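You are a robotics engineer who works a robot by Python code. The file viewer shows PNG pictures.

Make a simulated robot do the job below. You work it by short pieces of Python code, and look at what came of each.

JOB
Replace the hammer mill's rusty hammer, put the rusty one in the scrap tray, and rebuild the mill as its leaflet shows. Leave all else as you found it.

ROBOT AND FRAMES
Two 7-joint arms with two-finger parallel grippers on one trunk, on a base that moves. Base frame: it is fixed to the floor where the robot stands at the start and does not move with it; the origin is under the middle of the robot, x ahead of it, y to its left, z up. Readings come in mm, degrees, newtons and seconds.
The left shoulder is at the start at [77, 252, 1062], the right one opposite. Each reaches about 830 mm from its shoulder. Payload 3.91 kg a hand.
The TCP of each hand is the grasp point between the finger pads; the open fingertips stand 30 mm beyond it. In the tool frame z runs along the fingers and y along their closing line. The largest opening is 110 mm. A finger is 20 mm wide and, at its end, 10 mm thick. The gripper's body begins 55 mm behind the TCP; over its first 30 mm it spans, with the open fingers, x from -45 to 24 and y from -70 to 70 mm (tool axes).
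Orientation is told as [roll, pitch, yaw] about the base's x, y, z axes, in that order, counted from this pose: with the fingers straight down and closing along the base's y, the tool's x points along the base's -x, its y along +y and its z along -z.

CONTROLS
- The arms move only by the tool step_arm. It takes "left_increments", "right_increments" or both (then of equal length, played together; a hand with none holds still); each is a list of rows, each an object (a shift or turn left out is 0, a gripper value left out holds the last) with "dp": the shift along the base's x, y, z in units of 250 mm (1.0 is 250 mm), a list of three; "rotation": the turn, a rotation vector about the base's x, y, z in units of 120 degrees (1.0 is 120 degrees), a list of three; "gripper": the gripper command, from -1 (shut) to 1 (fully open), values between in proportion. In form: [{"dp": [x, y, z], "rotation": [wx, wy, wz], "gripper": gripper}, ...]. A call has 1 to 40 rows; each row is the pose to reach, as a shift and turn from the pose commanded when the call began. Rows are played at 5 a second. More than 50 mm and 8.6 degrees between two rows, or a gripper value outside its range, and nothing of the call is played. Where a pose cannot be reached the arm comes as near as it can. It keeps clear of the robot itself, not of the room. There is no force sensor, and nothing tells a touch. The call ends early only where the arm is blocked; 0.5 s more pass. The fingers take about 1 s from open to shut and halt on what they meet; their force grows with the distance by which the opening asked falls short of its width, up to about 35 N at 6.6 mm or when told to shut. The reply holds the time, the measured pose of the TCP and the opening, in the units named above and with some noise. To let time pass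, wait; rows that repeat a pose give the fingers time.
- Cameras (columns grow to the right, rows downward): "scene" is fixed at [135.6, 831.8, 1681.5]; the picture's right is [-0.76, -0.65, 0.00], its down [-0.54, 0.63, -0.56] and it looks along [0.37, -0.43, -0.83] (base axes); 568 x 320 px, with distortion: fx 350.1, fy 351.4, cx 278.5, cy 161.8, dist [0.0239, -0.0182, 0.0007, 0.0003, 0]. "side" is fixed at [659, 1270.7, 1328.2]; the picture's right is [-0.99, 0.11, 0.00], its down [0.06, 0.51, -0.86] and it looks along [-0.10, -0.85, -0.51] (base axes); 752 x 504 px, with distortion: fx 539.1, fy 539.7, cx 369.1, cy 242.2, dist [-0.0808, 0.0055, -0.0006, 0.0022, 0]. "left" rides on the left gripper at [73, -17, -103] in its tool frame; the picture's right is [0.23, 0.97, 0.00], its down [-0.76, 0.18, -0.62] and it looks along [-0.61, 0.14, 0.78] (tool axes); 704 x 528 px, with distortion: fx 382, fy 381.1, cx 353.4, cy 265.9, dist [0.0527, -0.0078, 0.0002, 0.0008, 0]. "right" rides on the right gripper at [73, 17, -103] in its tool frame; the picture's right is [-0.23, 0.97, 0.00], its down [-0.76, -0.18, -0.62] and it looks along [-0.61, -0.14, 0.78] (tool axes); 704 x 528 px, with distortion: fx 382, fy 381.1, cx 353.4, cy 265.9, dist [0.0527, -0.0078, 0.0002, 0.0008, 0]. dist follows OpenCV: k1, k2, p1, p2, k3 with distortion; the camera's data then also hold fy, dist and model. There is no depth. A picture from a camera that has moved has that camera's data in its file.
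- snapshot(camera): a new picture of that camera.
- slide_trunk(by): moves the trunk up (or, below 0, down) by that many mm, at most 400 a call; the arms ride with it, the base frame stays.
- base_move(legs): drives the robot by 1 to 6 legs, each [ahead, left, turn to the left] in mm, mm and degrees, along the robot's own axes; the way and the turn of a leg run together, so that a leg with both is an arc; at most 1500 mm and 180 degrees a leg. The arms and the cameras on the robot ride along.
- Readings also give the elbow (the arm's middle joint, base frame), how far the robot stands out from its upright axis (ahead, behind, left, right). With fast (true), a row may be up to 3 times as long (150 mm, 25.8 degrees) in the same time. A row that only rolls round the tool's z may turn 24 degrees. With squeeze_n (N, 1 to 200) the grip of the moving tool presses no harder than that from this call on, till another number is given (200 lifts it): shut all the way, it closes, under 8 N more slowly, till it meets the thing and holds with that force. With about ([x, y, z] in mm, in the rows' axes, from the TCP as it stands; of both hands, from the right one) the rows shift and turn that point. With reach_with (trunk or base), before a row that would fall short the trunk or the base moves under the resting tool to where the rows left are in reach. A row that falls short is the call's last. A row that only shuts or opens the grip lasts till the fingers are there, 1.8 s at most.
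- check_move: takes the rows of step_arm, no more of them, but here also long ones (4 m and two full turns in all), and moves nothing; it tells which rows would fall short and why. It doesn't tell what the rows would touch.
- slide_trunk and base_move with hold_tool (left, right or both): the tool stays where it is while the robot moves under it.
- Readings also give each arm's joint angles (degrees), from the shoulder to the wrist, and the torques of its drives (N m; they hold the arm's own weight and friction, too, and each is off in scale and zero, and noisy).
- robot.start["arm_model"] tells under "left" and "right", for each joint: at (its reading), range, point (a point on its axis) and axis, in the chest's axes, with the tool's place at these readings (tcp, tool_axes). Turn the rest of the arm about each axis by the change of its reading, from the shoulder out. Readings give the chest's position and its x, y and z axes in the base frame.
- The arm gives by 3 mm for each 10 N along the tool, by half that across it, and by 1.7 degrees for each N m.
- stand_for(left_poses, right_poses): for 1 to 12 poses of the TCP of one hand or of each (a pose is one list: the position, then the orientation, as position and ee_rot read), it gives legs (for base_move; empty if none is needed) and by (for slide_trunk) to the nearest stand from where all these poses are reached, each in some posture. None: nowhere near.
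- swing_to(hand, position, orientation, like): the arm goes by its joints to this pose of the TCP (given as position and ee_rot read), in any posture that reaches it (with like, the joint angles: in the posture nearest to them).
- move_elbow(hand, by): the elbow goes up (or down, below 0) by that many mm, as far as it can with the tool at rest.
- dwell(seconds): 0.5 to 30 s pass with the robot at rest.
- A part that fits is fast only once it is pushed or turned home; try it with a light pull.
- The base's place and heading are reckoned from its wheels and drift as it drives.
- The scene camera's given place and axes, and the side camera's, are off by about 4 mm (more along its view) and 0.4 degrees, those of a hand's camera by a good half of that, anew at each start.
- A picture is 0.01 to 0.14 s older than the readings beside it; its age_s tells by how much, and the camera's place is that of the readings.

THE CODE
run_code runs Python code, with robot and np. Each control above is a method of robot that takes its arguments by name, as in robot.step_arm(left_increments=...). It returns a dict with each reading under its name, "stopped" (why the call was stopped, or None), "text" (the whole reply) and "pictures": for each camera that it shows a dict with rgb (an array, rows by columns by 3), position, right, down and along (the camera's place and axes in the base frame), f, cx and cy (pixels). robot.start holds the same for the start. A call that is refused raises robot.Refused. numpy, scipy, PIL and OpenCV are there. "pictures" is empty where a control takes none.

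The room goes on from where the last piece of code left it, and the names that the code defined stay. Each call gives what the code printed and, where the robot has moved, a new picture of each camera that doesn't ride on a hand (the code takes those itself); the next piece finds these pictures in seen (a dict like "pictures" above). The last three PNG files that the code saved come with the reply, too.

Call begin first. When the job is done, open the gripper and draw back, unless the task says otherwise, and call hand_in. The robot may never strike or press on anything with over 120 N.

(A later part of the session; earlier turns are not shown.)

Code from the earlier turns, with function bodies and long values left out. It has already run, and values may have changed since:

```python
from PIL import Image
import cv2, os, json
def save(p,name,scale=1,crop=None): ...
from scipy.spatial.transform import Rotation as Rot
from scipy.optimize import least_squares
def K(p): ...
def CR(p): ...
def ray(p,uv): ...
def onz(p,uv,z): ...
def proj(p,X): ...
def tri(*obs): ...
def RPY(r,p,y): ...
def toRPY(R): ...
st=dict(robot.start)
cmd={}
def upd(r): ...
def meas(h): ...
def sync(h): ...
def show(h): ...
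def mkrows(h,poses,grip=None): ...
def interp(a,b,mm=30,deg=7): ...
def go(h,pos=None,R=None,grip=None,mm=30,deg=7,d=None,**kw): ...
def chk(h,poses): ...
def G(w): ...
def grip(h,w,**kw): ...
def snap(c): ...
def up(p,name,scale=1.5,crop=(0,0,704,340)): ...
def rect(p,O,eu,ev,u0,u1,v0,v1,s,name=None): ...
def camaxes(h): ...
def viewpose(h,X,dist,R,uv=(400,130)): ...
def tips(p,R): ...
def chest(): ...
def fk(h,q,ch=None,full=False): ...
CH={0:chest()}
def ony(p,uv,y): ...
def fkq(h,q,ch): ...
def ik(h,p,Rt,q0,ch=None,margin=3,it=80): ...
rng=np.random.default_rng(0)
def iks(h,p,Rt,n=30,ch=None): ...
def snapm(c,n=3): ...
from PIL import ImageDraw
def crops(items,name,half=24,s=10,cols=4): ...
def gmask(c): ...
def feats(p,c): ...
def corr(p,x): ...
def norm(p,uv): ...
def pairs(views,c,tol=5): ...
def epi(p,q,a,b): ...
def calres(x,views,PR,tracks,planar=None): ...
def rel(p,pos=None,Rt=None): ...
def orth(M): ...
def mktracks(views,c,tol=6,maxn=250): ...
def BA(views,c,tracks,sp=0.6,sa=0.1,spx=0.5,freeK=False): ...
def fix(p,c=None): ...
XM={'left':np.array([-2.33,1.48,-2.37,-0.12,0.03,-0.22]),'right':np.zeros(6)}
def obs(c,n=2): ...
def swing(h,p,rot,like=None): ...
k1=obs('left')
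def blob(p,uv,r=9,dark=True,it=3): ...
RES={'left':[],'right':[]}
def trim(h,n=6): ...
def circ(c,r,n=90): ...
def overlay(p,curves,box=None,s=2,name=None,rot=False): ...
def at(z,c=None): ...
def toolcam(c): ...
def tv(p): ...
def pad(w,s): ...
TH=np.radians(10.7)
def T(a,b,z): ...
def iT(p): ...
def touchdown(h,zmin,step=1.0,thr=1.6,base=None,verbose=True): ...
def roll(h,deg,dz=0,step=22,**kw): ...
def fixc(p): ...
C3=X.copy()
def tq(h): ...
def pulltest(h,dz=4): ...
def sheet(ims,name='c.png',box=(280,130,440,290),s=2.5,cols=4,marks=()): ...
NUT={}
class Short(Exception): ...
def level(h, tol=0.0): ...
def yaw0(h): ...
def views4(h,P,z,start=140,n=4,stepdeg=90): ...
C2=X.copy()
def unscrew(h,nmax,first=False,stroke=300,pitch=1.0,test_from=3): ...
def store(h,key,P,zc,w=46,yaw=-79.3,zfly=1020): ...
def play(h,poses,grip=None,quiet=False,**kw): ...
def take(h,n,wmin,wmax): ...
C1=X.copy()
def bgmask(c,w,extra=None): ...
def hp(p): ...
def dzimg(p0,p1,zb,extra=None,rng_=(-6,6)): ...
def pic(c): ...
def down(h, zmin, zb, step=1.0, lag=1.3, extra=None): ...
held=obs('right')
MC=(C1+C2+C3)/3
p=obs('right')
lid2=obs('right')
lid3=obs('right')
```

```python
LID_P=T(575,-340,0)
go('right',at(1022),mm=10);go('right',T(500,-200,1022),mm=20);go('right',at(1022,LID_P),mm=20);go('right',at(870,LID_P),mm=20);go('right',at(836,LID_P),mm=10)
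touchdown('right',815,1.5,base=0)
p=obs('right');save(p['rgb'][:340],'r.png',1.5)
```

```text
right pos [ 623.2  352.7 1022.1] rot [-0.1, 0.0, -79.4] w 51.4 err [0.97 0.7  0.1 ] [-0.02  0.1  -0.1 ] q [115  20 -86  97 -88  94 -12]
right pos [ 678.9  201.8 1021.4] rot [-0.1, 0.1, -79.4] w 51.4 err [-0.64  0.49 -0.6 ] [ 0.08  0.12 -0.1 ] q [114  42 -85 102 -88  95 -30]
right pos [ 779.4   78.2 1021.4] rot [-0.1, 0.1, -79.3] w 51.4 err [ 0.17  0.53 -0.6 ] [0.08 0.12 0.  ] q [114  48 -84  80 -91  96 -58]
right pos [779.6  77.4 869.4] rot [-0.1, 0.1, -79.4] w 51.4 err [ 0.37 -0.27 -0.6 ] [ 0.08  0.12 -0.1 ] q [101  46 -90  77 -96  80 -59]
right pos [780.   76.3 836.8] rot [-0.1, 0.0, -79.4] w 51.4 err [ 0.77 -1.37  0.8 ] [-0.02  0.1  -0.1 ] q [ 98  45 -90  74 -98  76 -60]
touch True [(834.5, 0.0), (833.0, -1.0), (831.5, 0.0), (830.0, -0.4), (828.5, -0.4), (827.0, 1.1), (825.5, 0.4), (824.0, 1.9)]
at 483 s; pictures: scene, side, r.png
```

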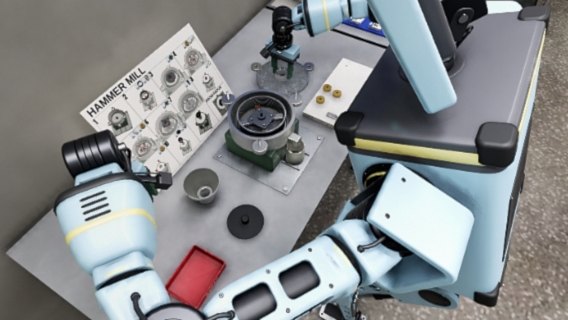

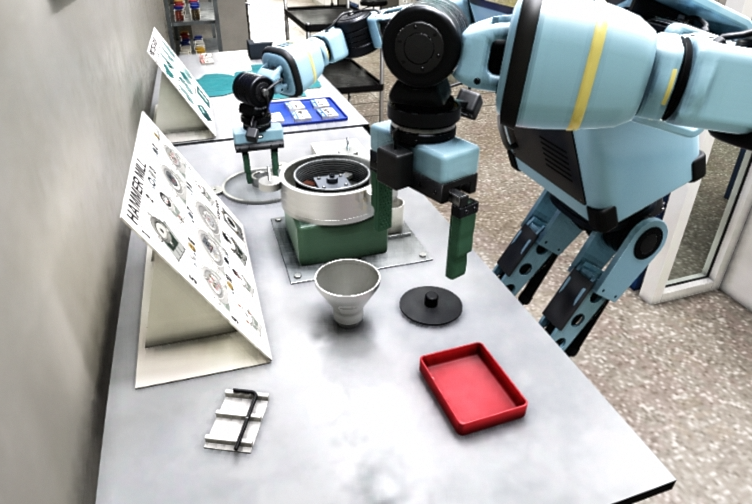

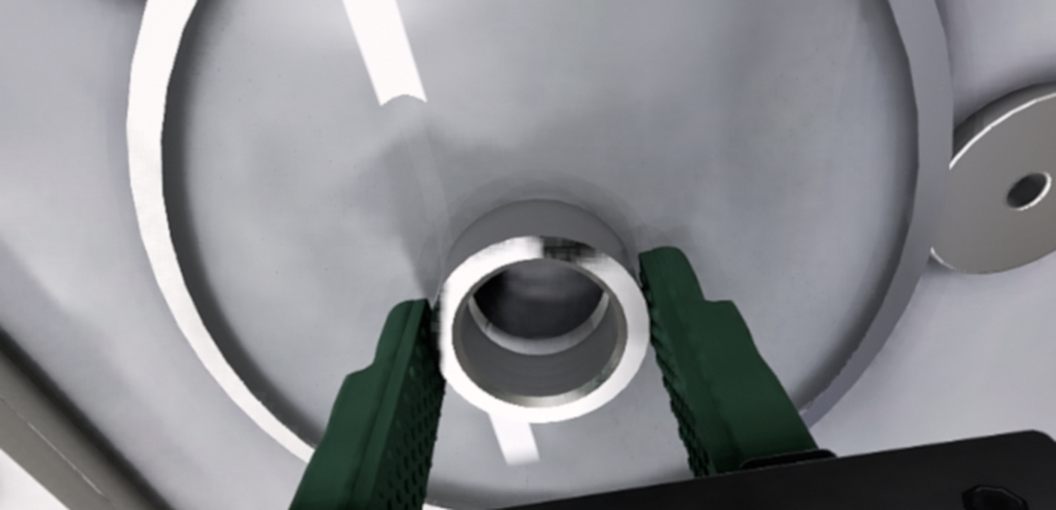

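```python
go('right',d=(0,0,-1.5));assert meas('right')[0][2]>824.5
go('right',at(826.5,LID_P));grip('right',75);LID_OFF=cmd['right'];lid4=obs('right')
go('right',d=(0,0,60),mm=15);go('right',at(1020,LID_P));go('right',at(1020),grip=1)
go('right',at(975),(0,0,-79.3));mv=[obs('right')]
roll('right',-90);mv.append(obs('right'))
roll('right',180);mv.append(obs('right'))
save(np.vstack([p['rgb'][:330,100:620] for p in mv]),'r.png',2)
```

```text
right pos [779.1  77.5 825.9] rot [-0.1, 0.1, -79.3] w 51.4 err [-0.13 -0.17  3.4 ] [0.08 0.12 0.  ] q [ 97  44 -90  73 -98  75 -60]
right pos [779.   77.2 826. ] rot [-0.1, 0.0, -79.4] w 51.4 err [-0.23 -0.47 -0.5 ] [-0.02  0.1  -0.1 ] q [ 97  44 -90  73 -98  75 -60]
right pos [780.   77.2 827. ] rot [-0.1, 0.1, -79.4] w 74.7 err [ 0.77 -0.47  0.5 ] [ 0.08  0.12 -0.1 ] q [ 97  44 -90  73 -98  76 -60]
right pos [778.4  77.2 885.2] rot [-0.1, 0.0, -79.4] w 74.7 err [-0.83 -0.47 -1.3 ] [-0.02  0.1  -0.1 ] q [102  47 -90  78 -96  81 -58]
right pos [ 779.    77.4 1020.6] rot [-0.1, 0.1, -79.4] w 74.7 err [-0.23 -0.27  0.6 ] [ 0.08  0.12 -0.1 ] q [114  48 -85  80 -90  96 -58]
right pos [ 622.1  353.9 1020. ] rot [-0.1, -0.1, -79.4] w 109.4 err [-0.13  1.9   0.  ] [-0.12  0.08 -0.1 ] q [114  19 -86  97 -88  95 -12]
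right pos [624.1 350.7 973.6] rot [-0.1, 0.0, -79.4] w 109.4 err [ 1.87 -1.3  -1.4 ] [-0.02  0.1  -0.1 ] q [112  20 -89  97 -91  90 -12]
at 497 s; pictures: scene, side, r.png
```

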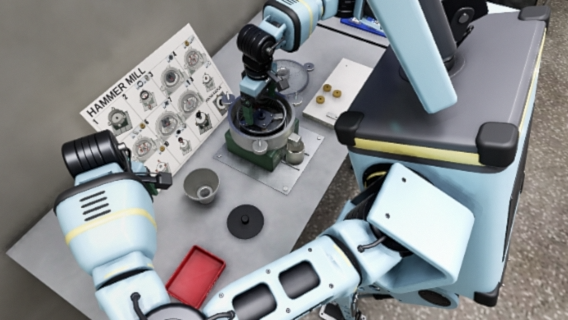

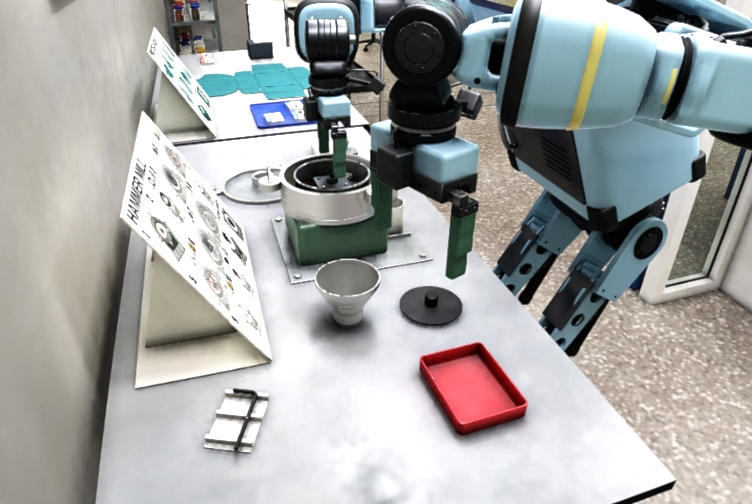

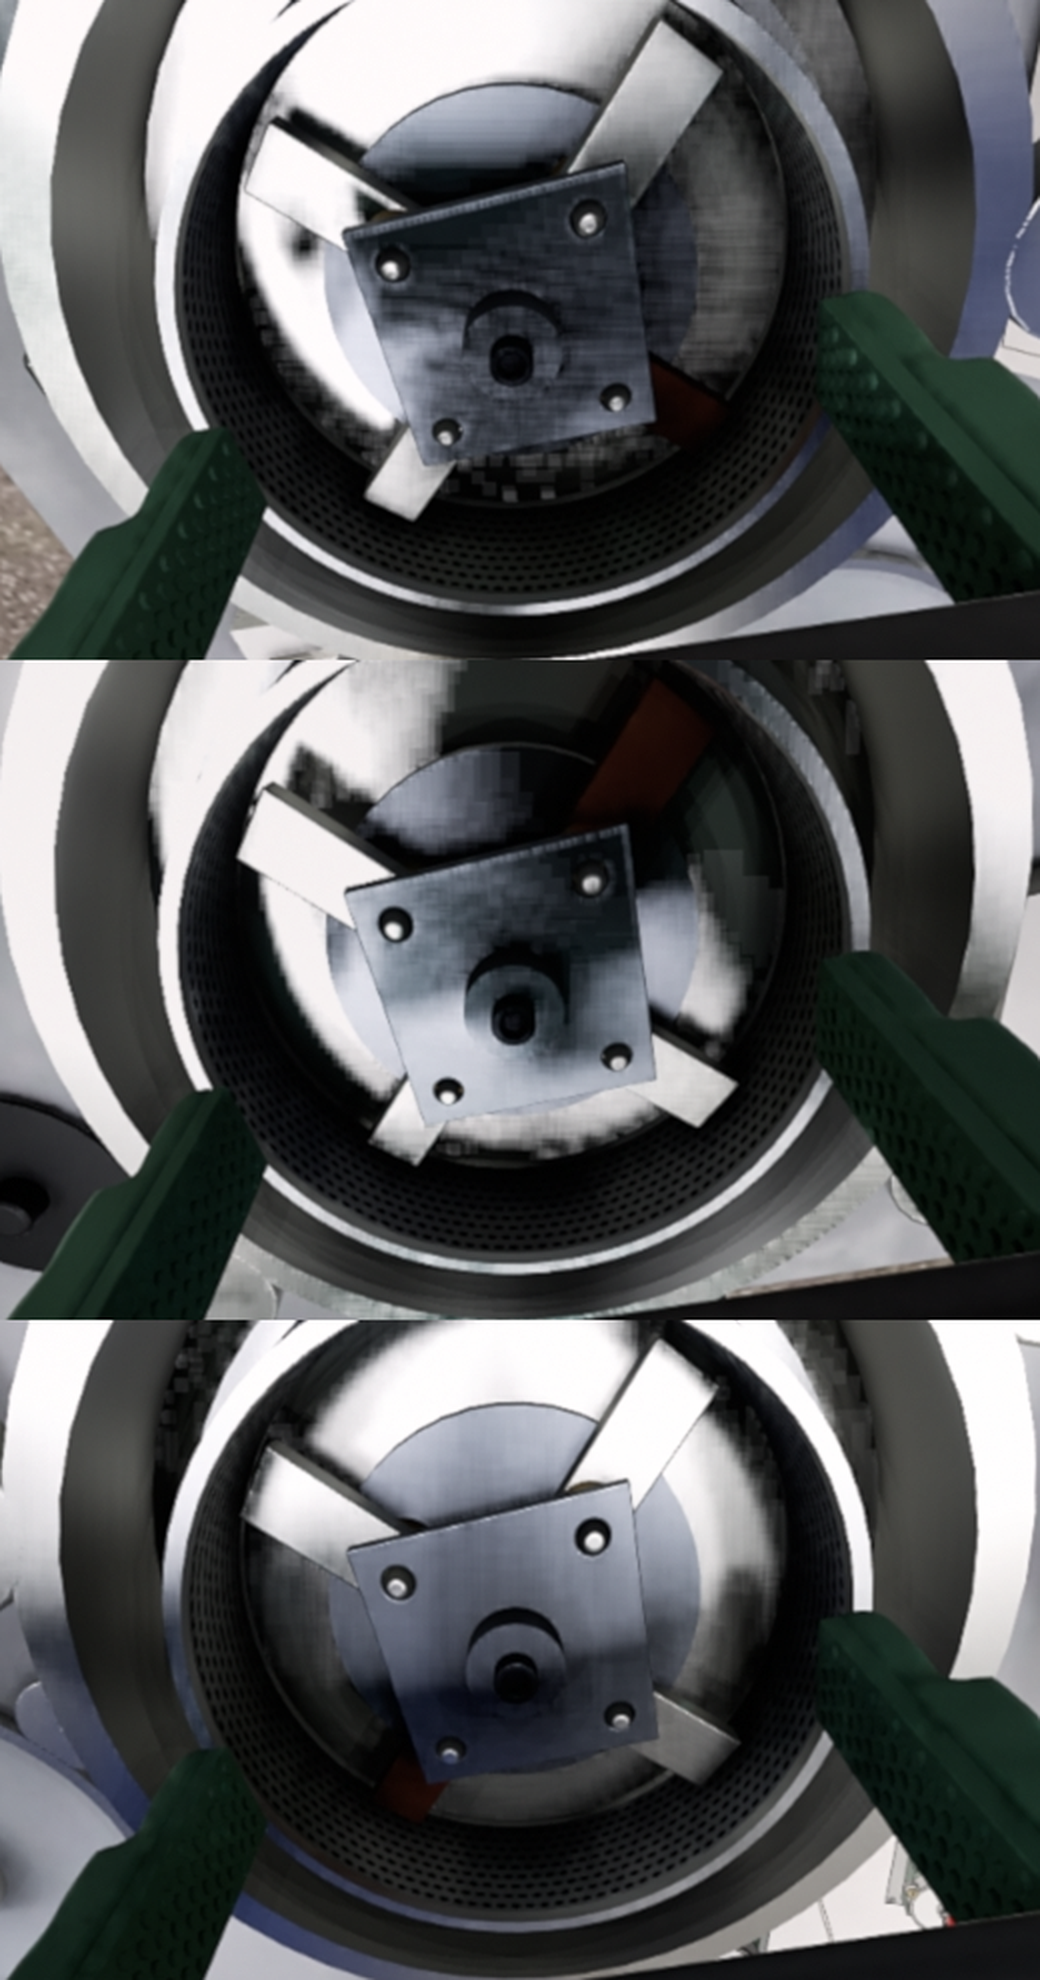

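```python
F=[fixc(p) for p in mv]
def t3(*pts): return tri(*[(F[i],(100+(x+.5)/2-.5,(y-660*i+.5)/2-.5)) for i,(x,y) in enumerate(pts)])
def pol(X): d=X-MC;return (round(float(np.hypot(d[0],d[1])),1),round(float(np.degrees(np.arctan2(d[1],d[0]))),1))
for n,pts in dict(pinA=[(393,268),(447,1093),(594,1540)],pinB=[(589,222),(394,927),(621,1719)],pinC=[(618,400),(592,883),(450,1752)],pinD=[(446,435),(619,1059),(397,1586)],
  cA=[(345,240),(426,1127),(630,1482)],cB=[(627,170),(346,893),(659,1738)],cC=[(656,420),(628,830),(428,1783)],cD=[(424,465),(655,1078),(350,1550)],
  hA1=[(271,123),(370,1141),(718,1390)],hA2=[(245,190),(417,1166),(661,1341)],hB1=[(662,20),(237,857),(700,1784)],hB2=[(722,72),(264,792),(740,1742)],
  hD1=[(364,497),(698,1128),(269,1448)],hD2=[(415,521),(738,1083),(243,1515)],hC=[(726,405),(653,680),(376,1797)],screw=[(512,365),(515,1023),(516,1682)]).items():
    X,e=t3(*pts);print(n,X,e,pol(X))
def gam(p,g=0.5,lo=0,hi=255):
    q=dict(p);q['rgb']=(255*np.clip((p['rgb'].astype(float)-lo)/(hi-lo),0,1)**g).astype(np.uint8);return q
crops([(gam(p,0.6,0,120),(357,180)) for p in mv],'c.png',24,10)
```

```text
pinA [597.1 369.4 912.1] [0.7, 0.7, 0.2] (30.6, 145.3)
pinB [639.  377.1 912.3] [0.6, 0.6, 0.1] (30.2, 56.3)
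pinC [646.6 335.  912.1] [0.1, 0.2, 0.1] (29.7, -34.9)
pinD [604.7 327.2 912. ] [0.7, 0.5, 0.2] (30.4, -125.3)
cA [587.1 375.8 911.7] [0.7, 0.6, 0.5] (42.4, 145.9)
cB [646.  386.6 910.8] [0.7, 0.4, 0.6] (42.0, 55.5)
cC [656.3 328.2 911.1] [0.2, 0.1, 0.1] (41.6, -34.9)
cD [597.8 317.6 910.1] [0.8, 0.6, 0.4] (42.2, -125.4)
hA1 [573.9 394.6 897.9] [0.6, 0.4, 0.3] (64.4, 138.6)
hA2 [565.2 382.3 898.8] [0.5, 0.2, 0.2] (64.6, 152.0)
hB1 [654.6 405.  912.5] [6.6, 1.9, 7.9] (62.1, 58.6)
hB2 [661.6 405.  897.5] [6.5, 2.5, 8.7] (66.0, 53.4)
hD1 [579.1 304.1 905.2] [0.4, 0.3, 0.3] (64.5, -132.0)
hD2 [591.9 295.  904.2] [0.8, 0.4, 0.7] (64.6, -118.0)
hC [678.9 315.2 884.4] [2.7, 6.0, 7.1] (67.6, -33.0)
screw [621.9 352.  925.1] [0.5, 0.4, 0.1] (0.3, 180.0)
at 497 s; pictures: c.png
```

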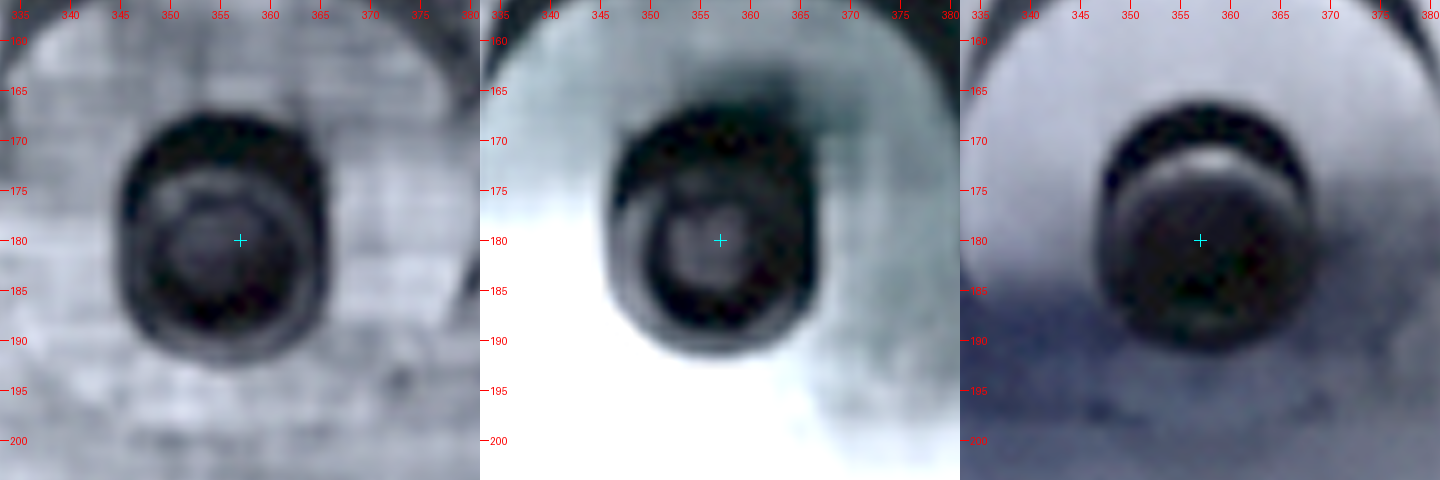

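```python
PIN={'A':np.array([597.1,369.4,912.1]),'B':np.array([639.,377.1,912.3]),'C':np.array([646.6,335.,912.1]),'D':np.array([604.7,327.2,912.])}
go('right',at(1030),(0,0,-79.3),deg=8);go('right',T(430,-330,1030))
go('left',T(480,300,1040),(0,0,11));go('left',at(1030),(0,0,-35));go('left',at(975),mm=15)
ml=[]
for k in range(4):
    if k: roll('left',90,quiet=False)
    ml.append(obs('left'))
print(np.mean(RES['left'][-8:],0))
crops([(p,proj(fixc(p),PIN[k])) for p in ml for k in 'ABCD'],'c.png',15,9)
```

```text
right pos [ 621.4  352.1 1030.9] rot [0.0, 0.0, -79.2] w 109.4 err [-0.83  0.1   0.9 ] [ 0.  -0.   0.1] q [116  20 -86  97 -86  94 -12]
right pos [ 634.5   60.8 1029.6] rot [0.0, 0.2, -78.9] w 109.4 err [-0.39  0.23 -0.4 ] [0.2  0.04 0.4 ] q [117  67 -86 117 -85  96 -40]
left pos [ 567.2  687.4 1041.1] rot [0.3, -0.1, 10.9] w 109.9 err [ 0.15 -1.5   1.1 ] [ 0.31 -0.04 -0.1 ] q [ 128   56  -98  106  -81   91 -130]
left pos [ 623.3  349.6 1029.2] rot [0.0, 0.1, -34.8] w 109.9 err [ 1.07 -2.4  -0.8 ] [0.06 0.08 0.2 ] q [ 123    5  -94   84  -80   88 -147]
left pos [621.8 350.1 975.2] rot [0.0, 0.0, -34.8] w 109.9 err [-0.43 -1.9   0.2 ] [ 0.  -0.   0.2] q [ 118    5  -98   85  -84   83 -146]
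left pos [621.3 350.5 975.3] rot [0.2, 0.0, 55.4] w 109.9 err [-0.93 -1.5   0.3 ] [0.11 0.16 0.4 ] q [ 121    4 -100   85  -82   81  -56]
left pos [623.6 350.3 976. ] rot [0.2, 0.0, 145.5] w 109.9 err [ 1.37 -1.7   1.  ] [-0.16  0.11  0.5 ] q [ 124    4 -105   85  -77   77   33]
left pos [623.  352.5 974.9] rot [0.3, 0.0, -124.6] w 109.9 err [ 0.77  0.5  -0.1 ] [-0.17 -0.25  0.4 ] q [ 130    2 -112   86  -71   71  122]
[ 0.04 -1.51  0.44 -0.01 -0.    0.25]
at 513 s; pictures: scene, side, c.png
```

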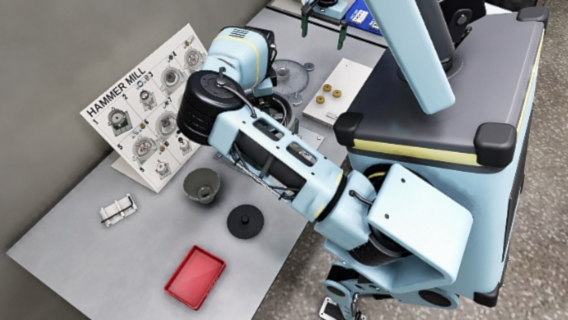

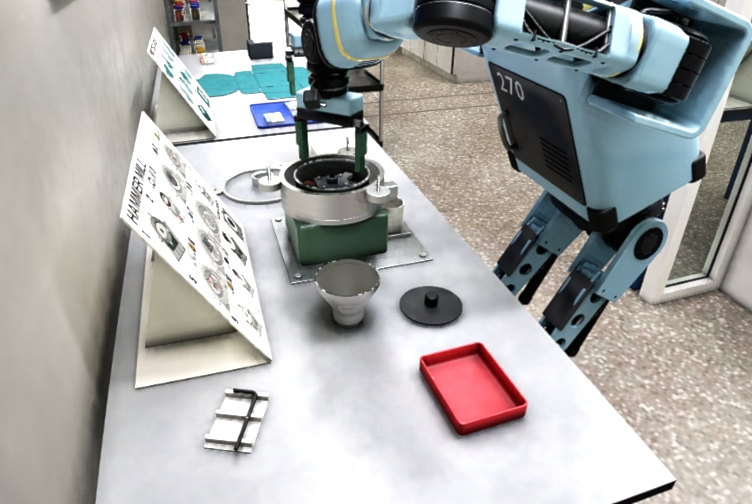

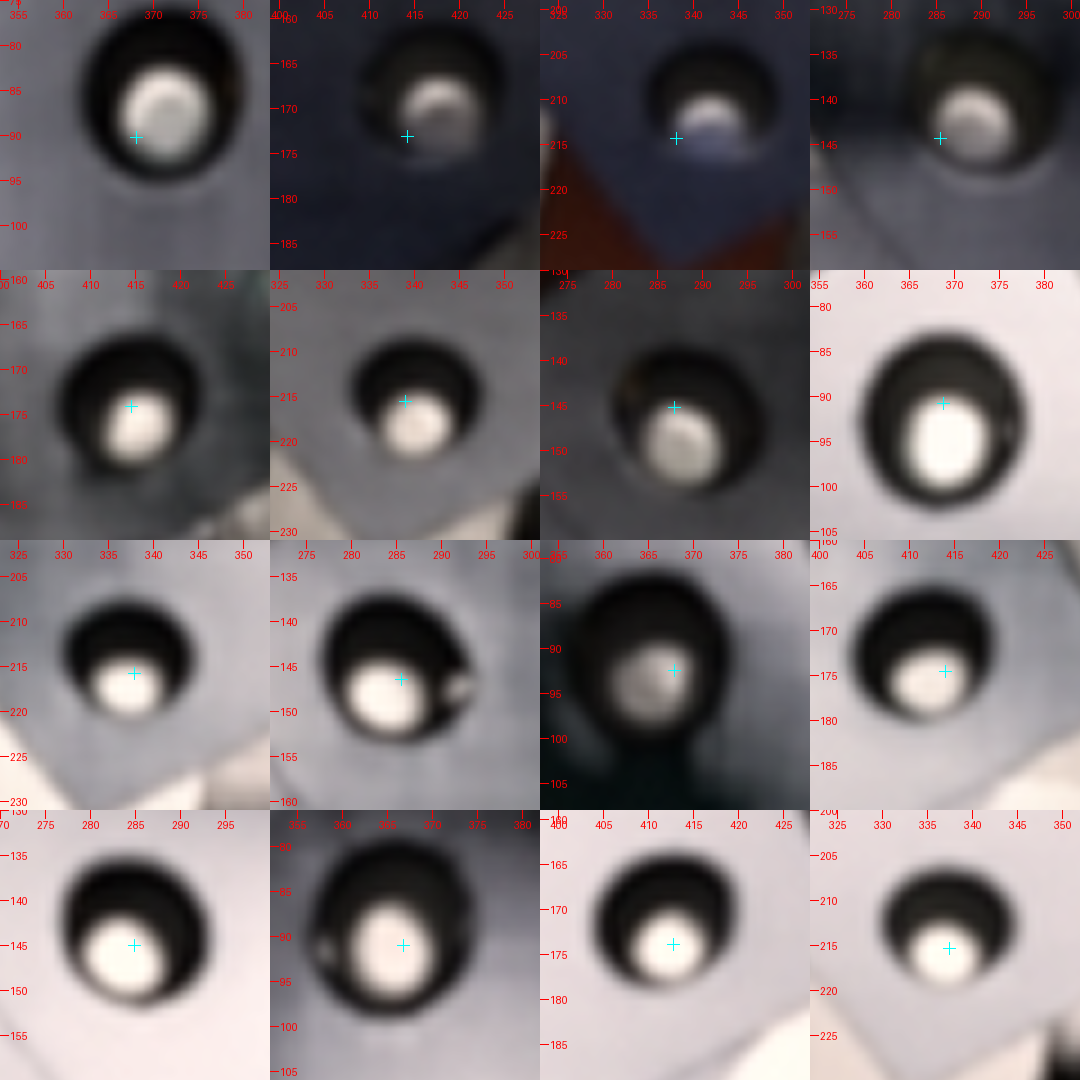

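```python
pk=[[(371.6,88.3),(418.0,171.5),(342.0,214.0),(289.3,143.0)],[(415.5,176.3),(340.3,218.3),(288.0,149.7),(369.2,95.0)],[(337.2,217.5),(283.9,148.3),(365.6,93.8),(412.2,175.8)],[(283.8,146.3),(365.5,91.5),(412.3,175.2),(337.0,216.2)]]
SC=np.array([621.9,352.1,925.])
def pins(ang=145.3,z=912.1,c=SC): return {k:np.array([c[0]+30*np.cos(np.radians(ang-90*i)),c[1]+30*np.sin(np.radians(ang-90*i)),z]) for i,k in enumerate('ABCD')}
PIN=pins();XL0=XM['left'].copy()
def rs(x):
    XM['left']=XL0+x[3:9];r=[]
    for i,(p,uvs) in enumerate(zip(ml,pk)):
        q=dict(p);q['cmd']=(p['cmd'][0]+x[:3]+x[10+3*i:13+3*i],Rot.from_rotvec([0,0,x[9]],degrees=True).as_matrix()@p['cmd'][1])
        r.append(((proj(fixc(q),[PIN[k] for k in 'ABCD'])-uvs)/0.4).ravel())
    return np.r_[np.concatenate(r),(x[:3]-[0.04,-1.5,0.44])/0.6,x[3:6]/[0.8,0.6,1.4],x[6:9]/0.11,(x[9]-0.25)/0.15,x[10:]/0.3]
s=least_squares(rs,np.zeros(22));print(s.x[:10],s.x[10:].reshape(4,3),np.abs(rs(s.x)[:32]).mean()*0.4);print(XM['left'])
cmd['left']=(cmd['left'][0]+s.x[:3],Rot.from_rotvec([0,0,s.x[9]],degrees=True).as_matrix()@cmd['left'][1]);RES['left'].clear();LOFF=s.x[:3].copy()
roll('left',-180);go('left',at(1030),(0,0,56));go('left',T(560,330,1000),(0,0,56))
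for a,b in (('spare',T(328,-240,900)),('spare',T(328,-240,836))):
    for yaw in (11,101): print(a,yaw,ik('left',b,RPY(0,0,yaw),[120,-10,-90,90,-80,90,-60]))
for lev in(0,90):
    ch=chest() if lev else (T(59,0,1072),Rot.from_rotvec([0,0,TH]).as_matrix()@CH[0][1])
    print(lev,ik('left',np.array([810,800,817.]),RPY(0,0,56),st['left_joint angles'],ch))
```

```text
[ 0.17 -1.16  0.15 -0.22 -0.01  1.6   0.03 -0.11  0.17 -0.12] [[ 0.3  -0.61  0.18]
 [-0.33  0.03  0.03]
 [-0.28  0.08  0.04]
 [ 0.34  0.58 -0.32]] 0.20657874153681366
[-2.55  1.47 -0.77 -0.09 -0.08 -0.05]
left pos [ 621.4  351.6 1031.2] rot [-0.2, 0.0, 56.4] w 109.9 err [-0.83 -0.4   1.2 ] [-0.11 -0.17  0.4 ] q [125   5 -96  85 -78  86 -56]
left pos [639.7 734.2 999.1] rot [-0.2, 0.0, 56.4] w 109.9 err [-0.39  0.96 -0.9 ] [-0.11 -0.17  0.4 ] q [ 123   49 -102   85  -83   86  -99]
spare 11 (array([  93.88,  -20.  ,  -87.64,   74.09, -109.03,   92.44,  -79.31]), np.float64(51.45237646689357))
spare 101 (array([  92.34,  -20.  ,  -85.87,   73.56, -111.13,   94.38,   10.79]), np.float64(57.9382256883476))
spare 11 (array([  90.2 ,  -20.  ,  -95.84,   69.68, -109.73,   85.62,  -80.43]), np.float64(59.75239988375608))
spare 101 (array([  95.63,  -20.  , -101.51,   73.94, -103.91,   77.35,    9.8 ]), np.float64(45.45128981278952))
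0 (array([ 119.33,   20.38, -100.64,   22.84,  -80.04,   80.26, -132.59]), np.float64(27.046270830982493))
90 (array([ 101.74,   20.52, -106.43,   25.  ,  -76.62,   63.37, -130.57]), np.float64(55.87383151587865))
at 520 s; pictures: scene, side
```

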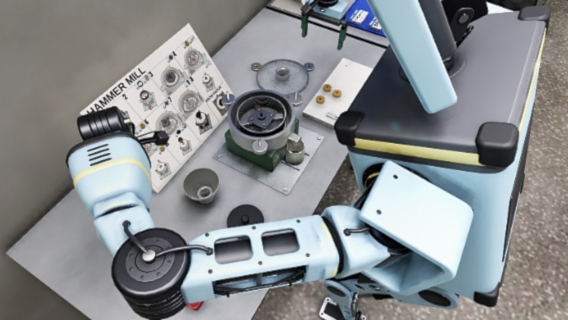

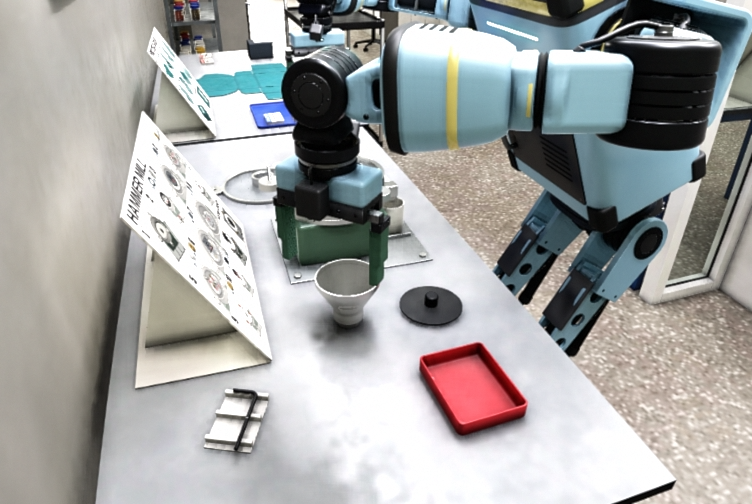

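```python
def RY(yaw,lean): return RPY(0,-lean,yaw)
go('left',(740,790,930),RY(56,10));go('left',(775,790,880),RY(56,15));k2=obs('left')
go('left',(770,805,880),RY(120,0)@Rot.from_euler('x',0,degrees=True).as_matrix(),deg=8) if ik('left',np.array([770,805,880.]),RY(120,0),st['left_joint angles'])[1]<1 else go('left',(750,805,900),RY(120,0),deg=8)
k3=obs('left')
save(np.vstack([gam(p,0.7)['rgb'][:300,150:600] for p in (k2,k3)]),'l.png',3)
print(robot.stand_for(left_poses=[[812,800,817,0,0,56]])['text'])
```

```text
left pos [737.8 789.8 929.3] rot [0.1, -9.9, 56.4] w 109.9 err [-2.2 -0.2 -0.7] [-0.03  0.14  0.42] q [ 113   33 -104   52  -91   75 -114]
left pos [775.9 789.4 880.6] rot [-0.1, -14.8, 56.1] w 109.9 err [ 0.9 -0.6  0.6] [-0.22  0.03  0.07] q [ 107   22 -104   34  -93   68 -120]
!! None ['clock: 524.8', 'left hand out of reach, approached as far as the arm can: row 7 (row 7: the arm is stretched; short by 2.0 mm and 4.0 degrees)', "left joints allow a turn about the tool's z of: [80.0, -260.0]"] err [ 5.6 -4.4 -6.1] [  4.62  -0.23 -17.06]
left pos [755.6, 800.6, 893.9] rot [-1.9, -4.2, 103.0] w 109.9 q [105.4, 12.6, -99.3, 6.6, -84.1, 79.3, -93.4] stopped None t 524.8
Traceback (most recent call last):
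  File "code60", line 4, in <module>
    go('left',(770,805,880),RY(120,0)@Rot.from_euler('x',0,degrees=True).as_matrix(),deg=8) if ik('left',np.array([770,805,880.]),RY(120,0),st['left_joint angles'])[1]<1 else go('left',(750,805,900),RY(120,0),deg=8)
                                                                                                                                                                               ~~^^^^^^^^^^^^^^^^^^^^^^^^^^^^^^^^^^^^^^
  File "code3", line 43, in go
    return play(h,interp(cmd[h],(p,R),mm,deg),grip,**kw)
  File "code49", line 8, in play
    r=_play(h,poses,grip,quiet,**kw)
  File "code43", line 11, in play
    print('!!',r['stopped'],[l for l in r['text'].split('\n') if not l.startswith(('left_','right_','chest','trunk','robot','stands'))],'err',dv,da);show(h); sync(h);RES[h].clear(); raise Short()
                                                                                                                                                                                      ^^^^^^^^^^^^^
Short
at 525 s; pictures: scene, side
```

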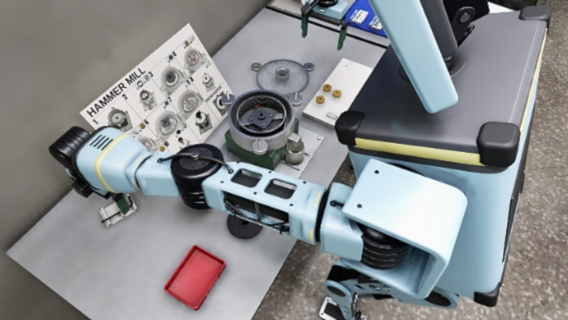

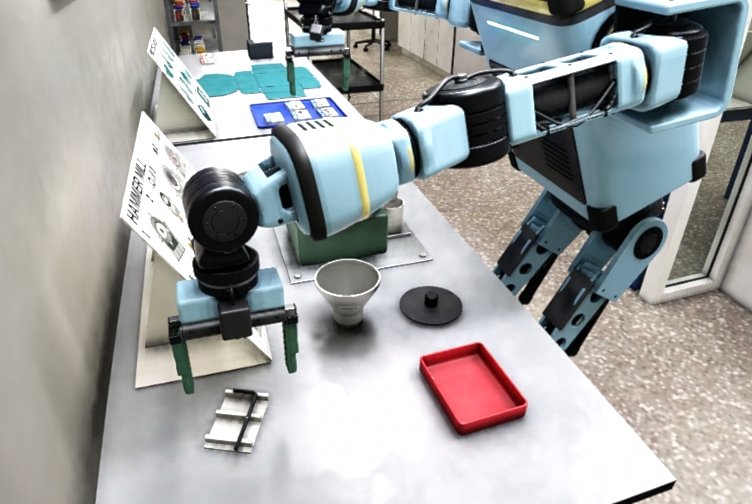

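```python
k3=obs('left')
go('left',(720,790,930),RY(56,5),deg=8)
save(np.vstack([gam(p,0.7)['rgb'][:300,150:600] for p in (k2,k3)]),'l.png',3)
r=robot.stand_for(left_poses=[[812,800,817,0,0,56]]);print(r)
print(st['chest position'],st['trunk travel left (down, up)'])
```

```text
left pos [718.7 789.4 932. ] rot [0.2, -4.9, 55.8] w 109.9 err [-1.3 -0.6  2. ] [ 0.03  0.22 -0.18] q [ 113   36 -101   55  -88   79 -116]
{'stopped': None, 'text': 'legs: [[225.0, 0.0, 0.0]]\nby: 0.0', 'legs': [[225.0, 0.0, 0.0]], 'by': 0.0, 'pictures': {}}
[186.8, 311.7, 1181.2] [-433.0, 81.0]
at 527 s; pictures: scene, side, l.png
```

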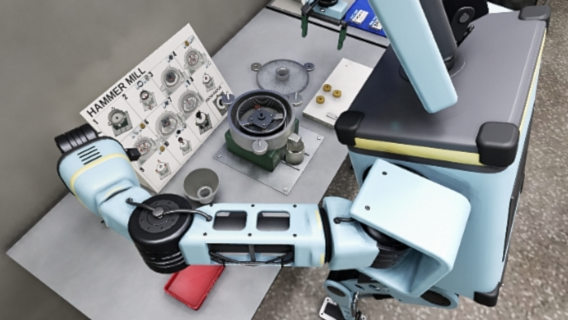

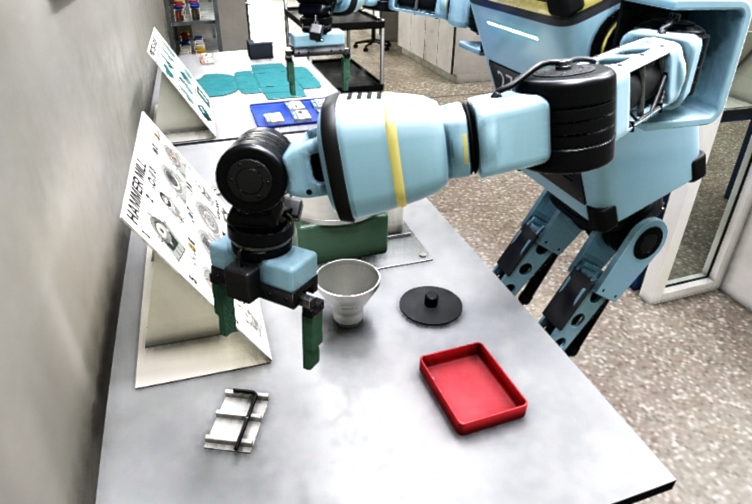

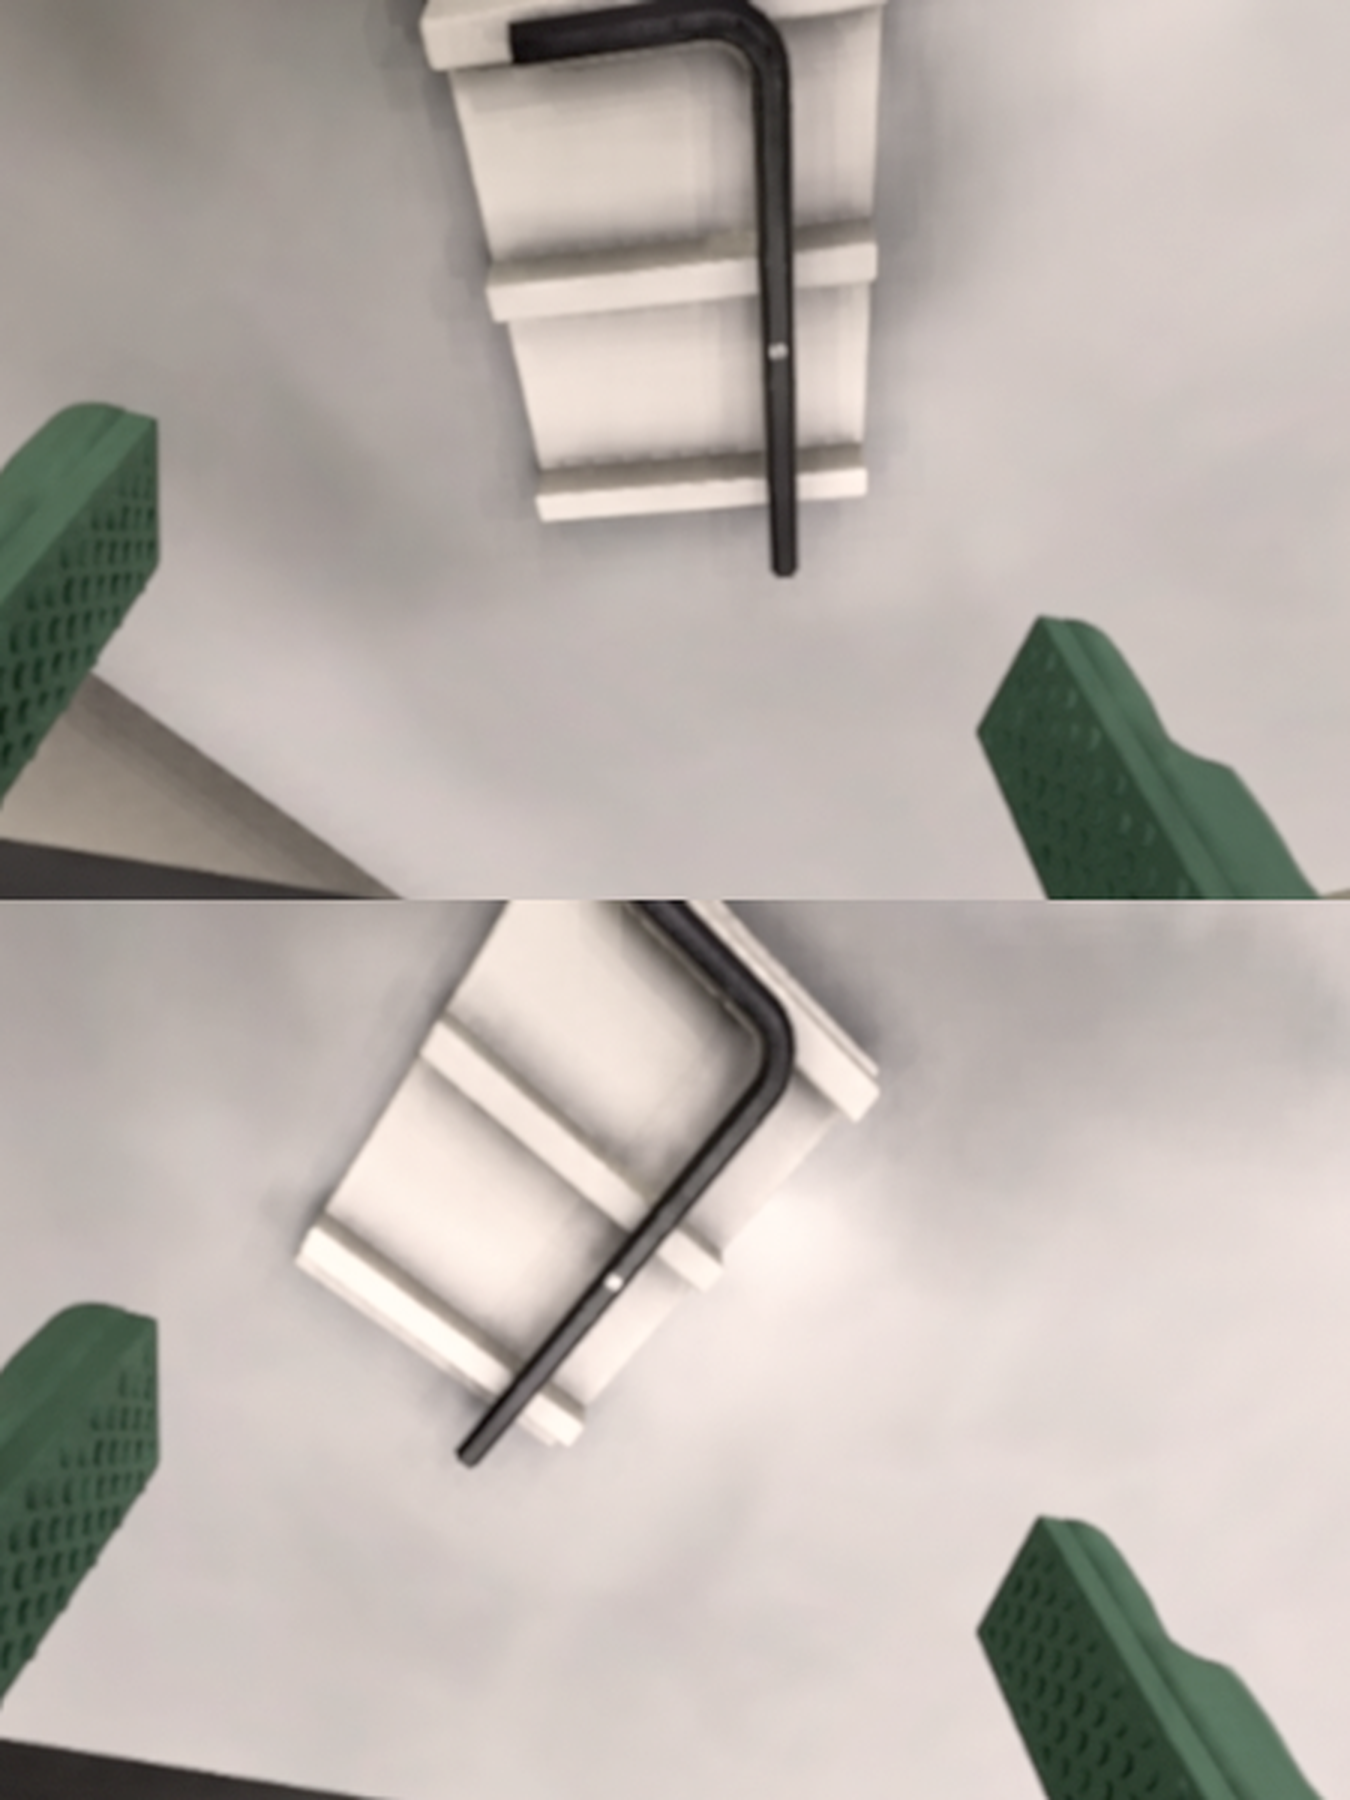

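```python
f1,f2,f3=fix(k1),fix(k2),fix(k3)
def a1(x,y): return (703.5-(x+.5)/2+.0,339.5-(y+.5)/2)
def a2(x,y): return (150+(x+.5)/3-.5,(y+.5)/3-.5)
def a3(x,y): return a2(x,y-900)
KM=tri((f1,a1(638,464)),(f2,a2(778,350)),(f3,a3(613,1281)));print('mark',KM)
KE=tri((f1,a1(532,351)),(f2,a2(784,572)),(f3,a3(466,1460)));print('end',KE)
KT=tri((f1,a1(855,510)),(f2,a2(512,43)));print('tip',KT)
for n,o in dict(rib3a=((f1,a1(690,314)),(f2,a2(537,497)),(f3,a3(315,1226))),rib3b=((f1,a1(529,436)),(f2,a2(866,467)),(f3,a3(586,1419))),rib2a=((f1,a1(775,388)),(f2,a2(495,321)),(f3,a3(420,1055))),rib2b=((f1,a1(613,535)),(f2,a2(877,279)),(f3,a3(705,1291)))).items(): print(n,tri(*o))
z=KM[0][2]-2.5
for uv in [(770,120),(784,560),(520,42),(690,20)]: print(onz(f2,a2(*uv),z))
a,b=onz(f2,a2(771,120),z),onz(f2,a2(784,560),z);U=(b-a)/np.linalg.norm(b-a);print(U,np.degrees(np.arctan2(U[1],U[0])))
for lev in (0,90):
    c,C=CH[lev];ch=(T(*c),Rot.from_rotvec([0,0,TH]).as_matrix()@C)
    for lean in (0,5,10,15):
        Rk=RY(67,lean);print(lev,lean,ik('left',KM[0]+U*3-Rk[:,2]*24,Rk,st['left_joint angles'],ch))
```

```text
mark (array([757.4, 804.6, 794.9]), [0.6, 0.4, 0.2])
end (array([767.8, 850.5, 794.1]), [0.6, 0.5, 0.3])
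tip (array([779.6, 752.6, 792.4]), [0.4, 0.4])
rib3a (array([807.2, 821.2, 790.7]), [1.0, 0.5, 0.4])
rib3b (array([749.2, 834.8, 789.4]), [0.3, 0.6, 0.7])
rib2a (array([799.2, 787. , 791.4]), [1.4, 0.4, 1.0])
rib2b (array([741.2, 800.4, 791. ]), [0.7, 0.5, 0.3])
[750.56 773.23 792.4 ]
[767.78 849.4  792.4 ]
[778.85 753.1  792.4 ]
[757.19 758.38 792.4 ]
[0.22 0.98 0.  ] 77.16554100481977
0 0 (array([ 119.3 ,   28.8 ,  -96.66,   35.42,  -84.93,   83.16, -117.24]), 0.0)
0 5 (array([ 120.28,   31.89,  -98.44,   44.6 ,  -89.16,   80.33, -110.52]), 0.0)
0 10 (array([ 121.28,   33.82, -100.53,   51.58,  -93.55,   78.13, -104.57]), 0.0)
0 15 (array([ 122.2 ,   35.04, -102.66,   57.28,  -98.22,   76.54,  -98.93]), 0.0)
90 0 (array([ 104.34,   20.81,  -99.42,   20.  ,  -80.71,   74.7 , -124.79]), np.float64(14.107337022469844))
90 5 (array([ 103.48,   15.22,  -98.02,   10.73,  -85.27,   73.08, -127.35]), np.float64(1.6723050345622539))
90 10 (array([ 105.26,   23.4 , -101.36,   30.77,  -91.02,   69.73, -113.61]), 0.0)
90 15 (array([ 106.42,   26.26, -104.2 ,   39.86,  -96.35,   67.43, -105.16]), 0.0)
at 527 s; pictures: none, as the robot has not moved
```

```python
go('left',(650,800,1000),RY(56,0));go('left',T(480,430,1020),(0,0,56));go('left',T(470,430,1030));trim('left',3)
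H=np.array([500.5,126.9,812.5])
go('right',T(350,-260,950),(0,0,10),deg=8,grip=G(34));go('right',H+(12,0,50),(0,0,10))
sp1=obs('right')
def topview(p,c,z,half=40,s=10,name=None,marks=(),g=1.0):
    q=gam(p,g) if g!=1 else p
    im=rect(q,np.array([c[0]+half,c[1]+half,z]),np.array([0,-1.,0]),np.array([-1.,0,0]),0,2*half,0,2*half,s)
    im=Image.fromarray(im);d=ImageDraw.Draw(im)
    for y in range(int(np.ceil((c[1]-half)/5)*5),int(c[1]+half)+1,5):
        X=(c[1]+half-y)*s;d.line([(X,0),(X,8)],fill=(255,0,0))
        if y%10==0 or half<=25:d.text((X-8,9),str(y),fill=(255,0,0))
    for x in range(int(np.ceil((c[0]-half)/5)*5),int(c[0]+half)+1,5):
        Y=(c[0]+half-x)*s;d.line([(0,Y),(8,Y)],fill=(255,0,0))
        if x%10==0 or half<=25:d.text((10,Y-5),str(x),fill=(255,0,0))
    for m in marks:
        m=np.atleast_2d(m);P=[((c[1]+half-a[1])*s,(c[0]+half-a[0])*s) for a in m]
        if len(P)==1: X,Y=P[0];d.line([(X-6,Y),(X+6,Y)],fill=(0,255,255));d.line([(X,Y-6),(X,Y+6)],fill=(0,255,255))
        else: d.line(P,fill=(0,255,0))
    if name: im.save(name)
    return np.array(im)
topview(fixc(sp1),H+(15,0,0),812.5,35,12,'c.png',[H]);
```

```text
left pos [ 649.2  799.3 1000.5] rot [-0.2, -0.1, 55.8] w 109.9 err [-0.8 -0.7  0.5] [-0.03 -0.22 -0.2 ] q [ 120   50  -98   74  -85   88 -111]
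left pos [ 540.4  815.5 1020.2] rot [-0.3, 0.0, 55.8] w 109.9 err [-2.52 -1.14  0.2 ] [-0.17 -0.25 -0.2 ] q [ 123   70  -96   99  -86   92 -106]
left pos [ 530.6  814.7 1030.6] rot [-0.1, 0.2, 55.7] w 109.9 err [-2.49 -0.09  0.6 ] [-0.22  0.03 -0.3 ] q [ 124   71  -96  101  -85   94 -105]
trim [-1.94 -0.64  0.43 -0.14 -0.15 -0.23]
right pos [543.7 115.1 949.6] rot [-0.1, -0.2, 10.2] w 34.1 err [ 0.41  0.6  -0.4 ] [-0.06 -0.21  0.2 ] q [ 106   65  -90  136  -96   88 -108]
right pos [511.7 126.2 861.8] rot [0.1, -0.2, 10.4] w 34.1 err [-0.8 -0.7 -0.7] [ 0.13 -0.18  0.4 ] q [  96   62  -98  137 -113   80 -102]
at 535 s; pictures: scene, side, c.png
```

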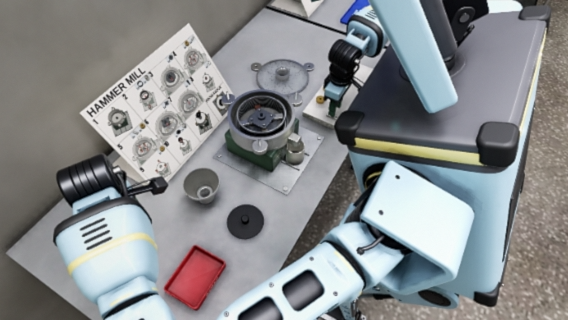

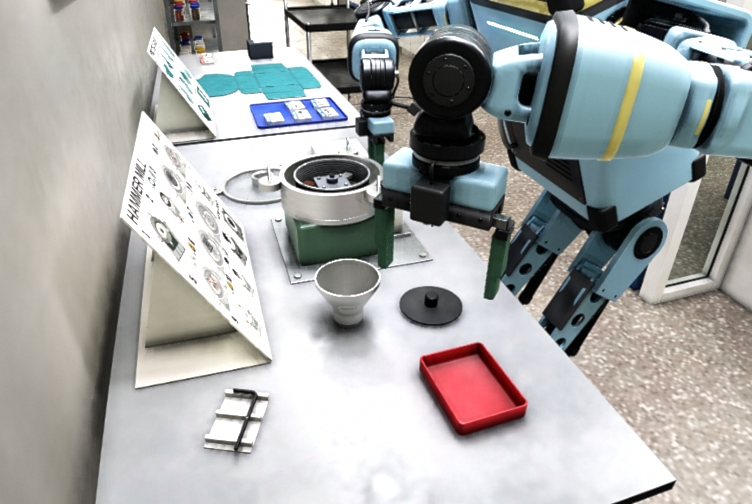

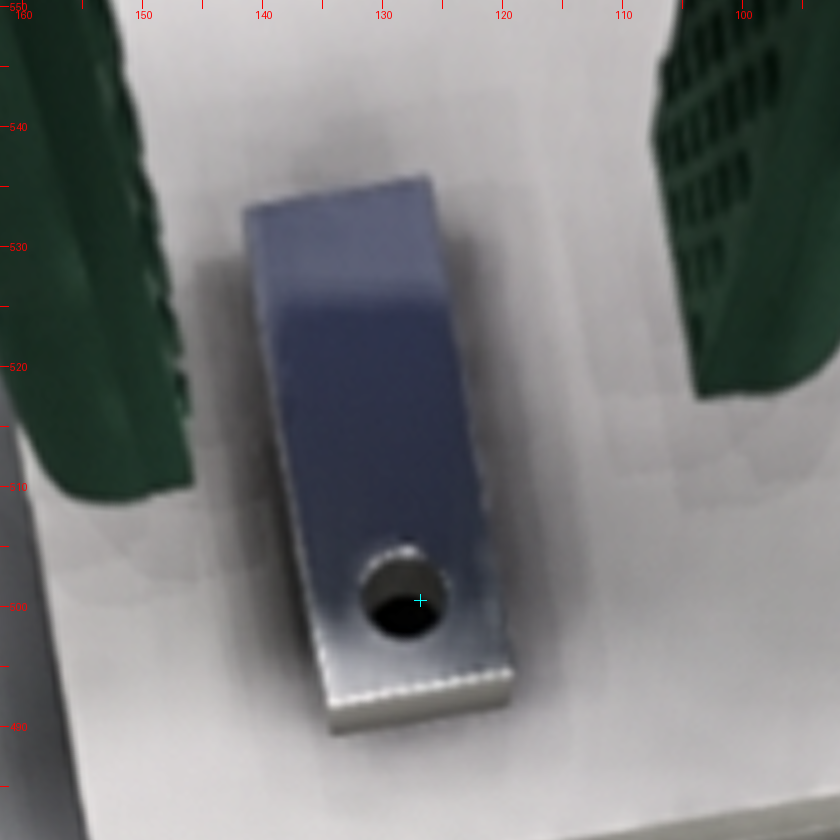

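```python
def dirv(a): return np.array([np.cos(np.radians(a)),np.sin(np.radians(a)),0])
H=np.array([501.0,128.2,812.5]);Pg=H+13*dirv(9.4)
go('right',at(845,Pg),(0,0,9.4),grip=G(28),mm=8);go('right',at(838,Pg),mm=4)
hit=down('right',829,806,lag=1.1)
```

```text
right pos [514.7 129.2 844.8] rot [0.1, -0.1, 9.8] w 28.2 err [ 0.87 -1.12 -0.2 ] [ 0.12 -0.08  0.4 ] q [  94   60  -99  135 -115   79 -101]
right pos [513.3 128.3 837.5] rot [0.1, 0.0, 9.8] w 28.2 err [-0.53 -2.02 -0.5 ] [0.1  0.02 0.4 ] q [  93   60 -100  134 -116   78 -101]
down hit True [(837.0, 838.1, 835.7)]
at 538 s; pictures: scene, side
```

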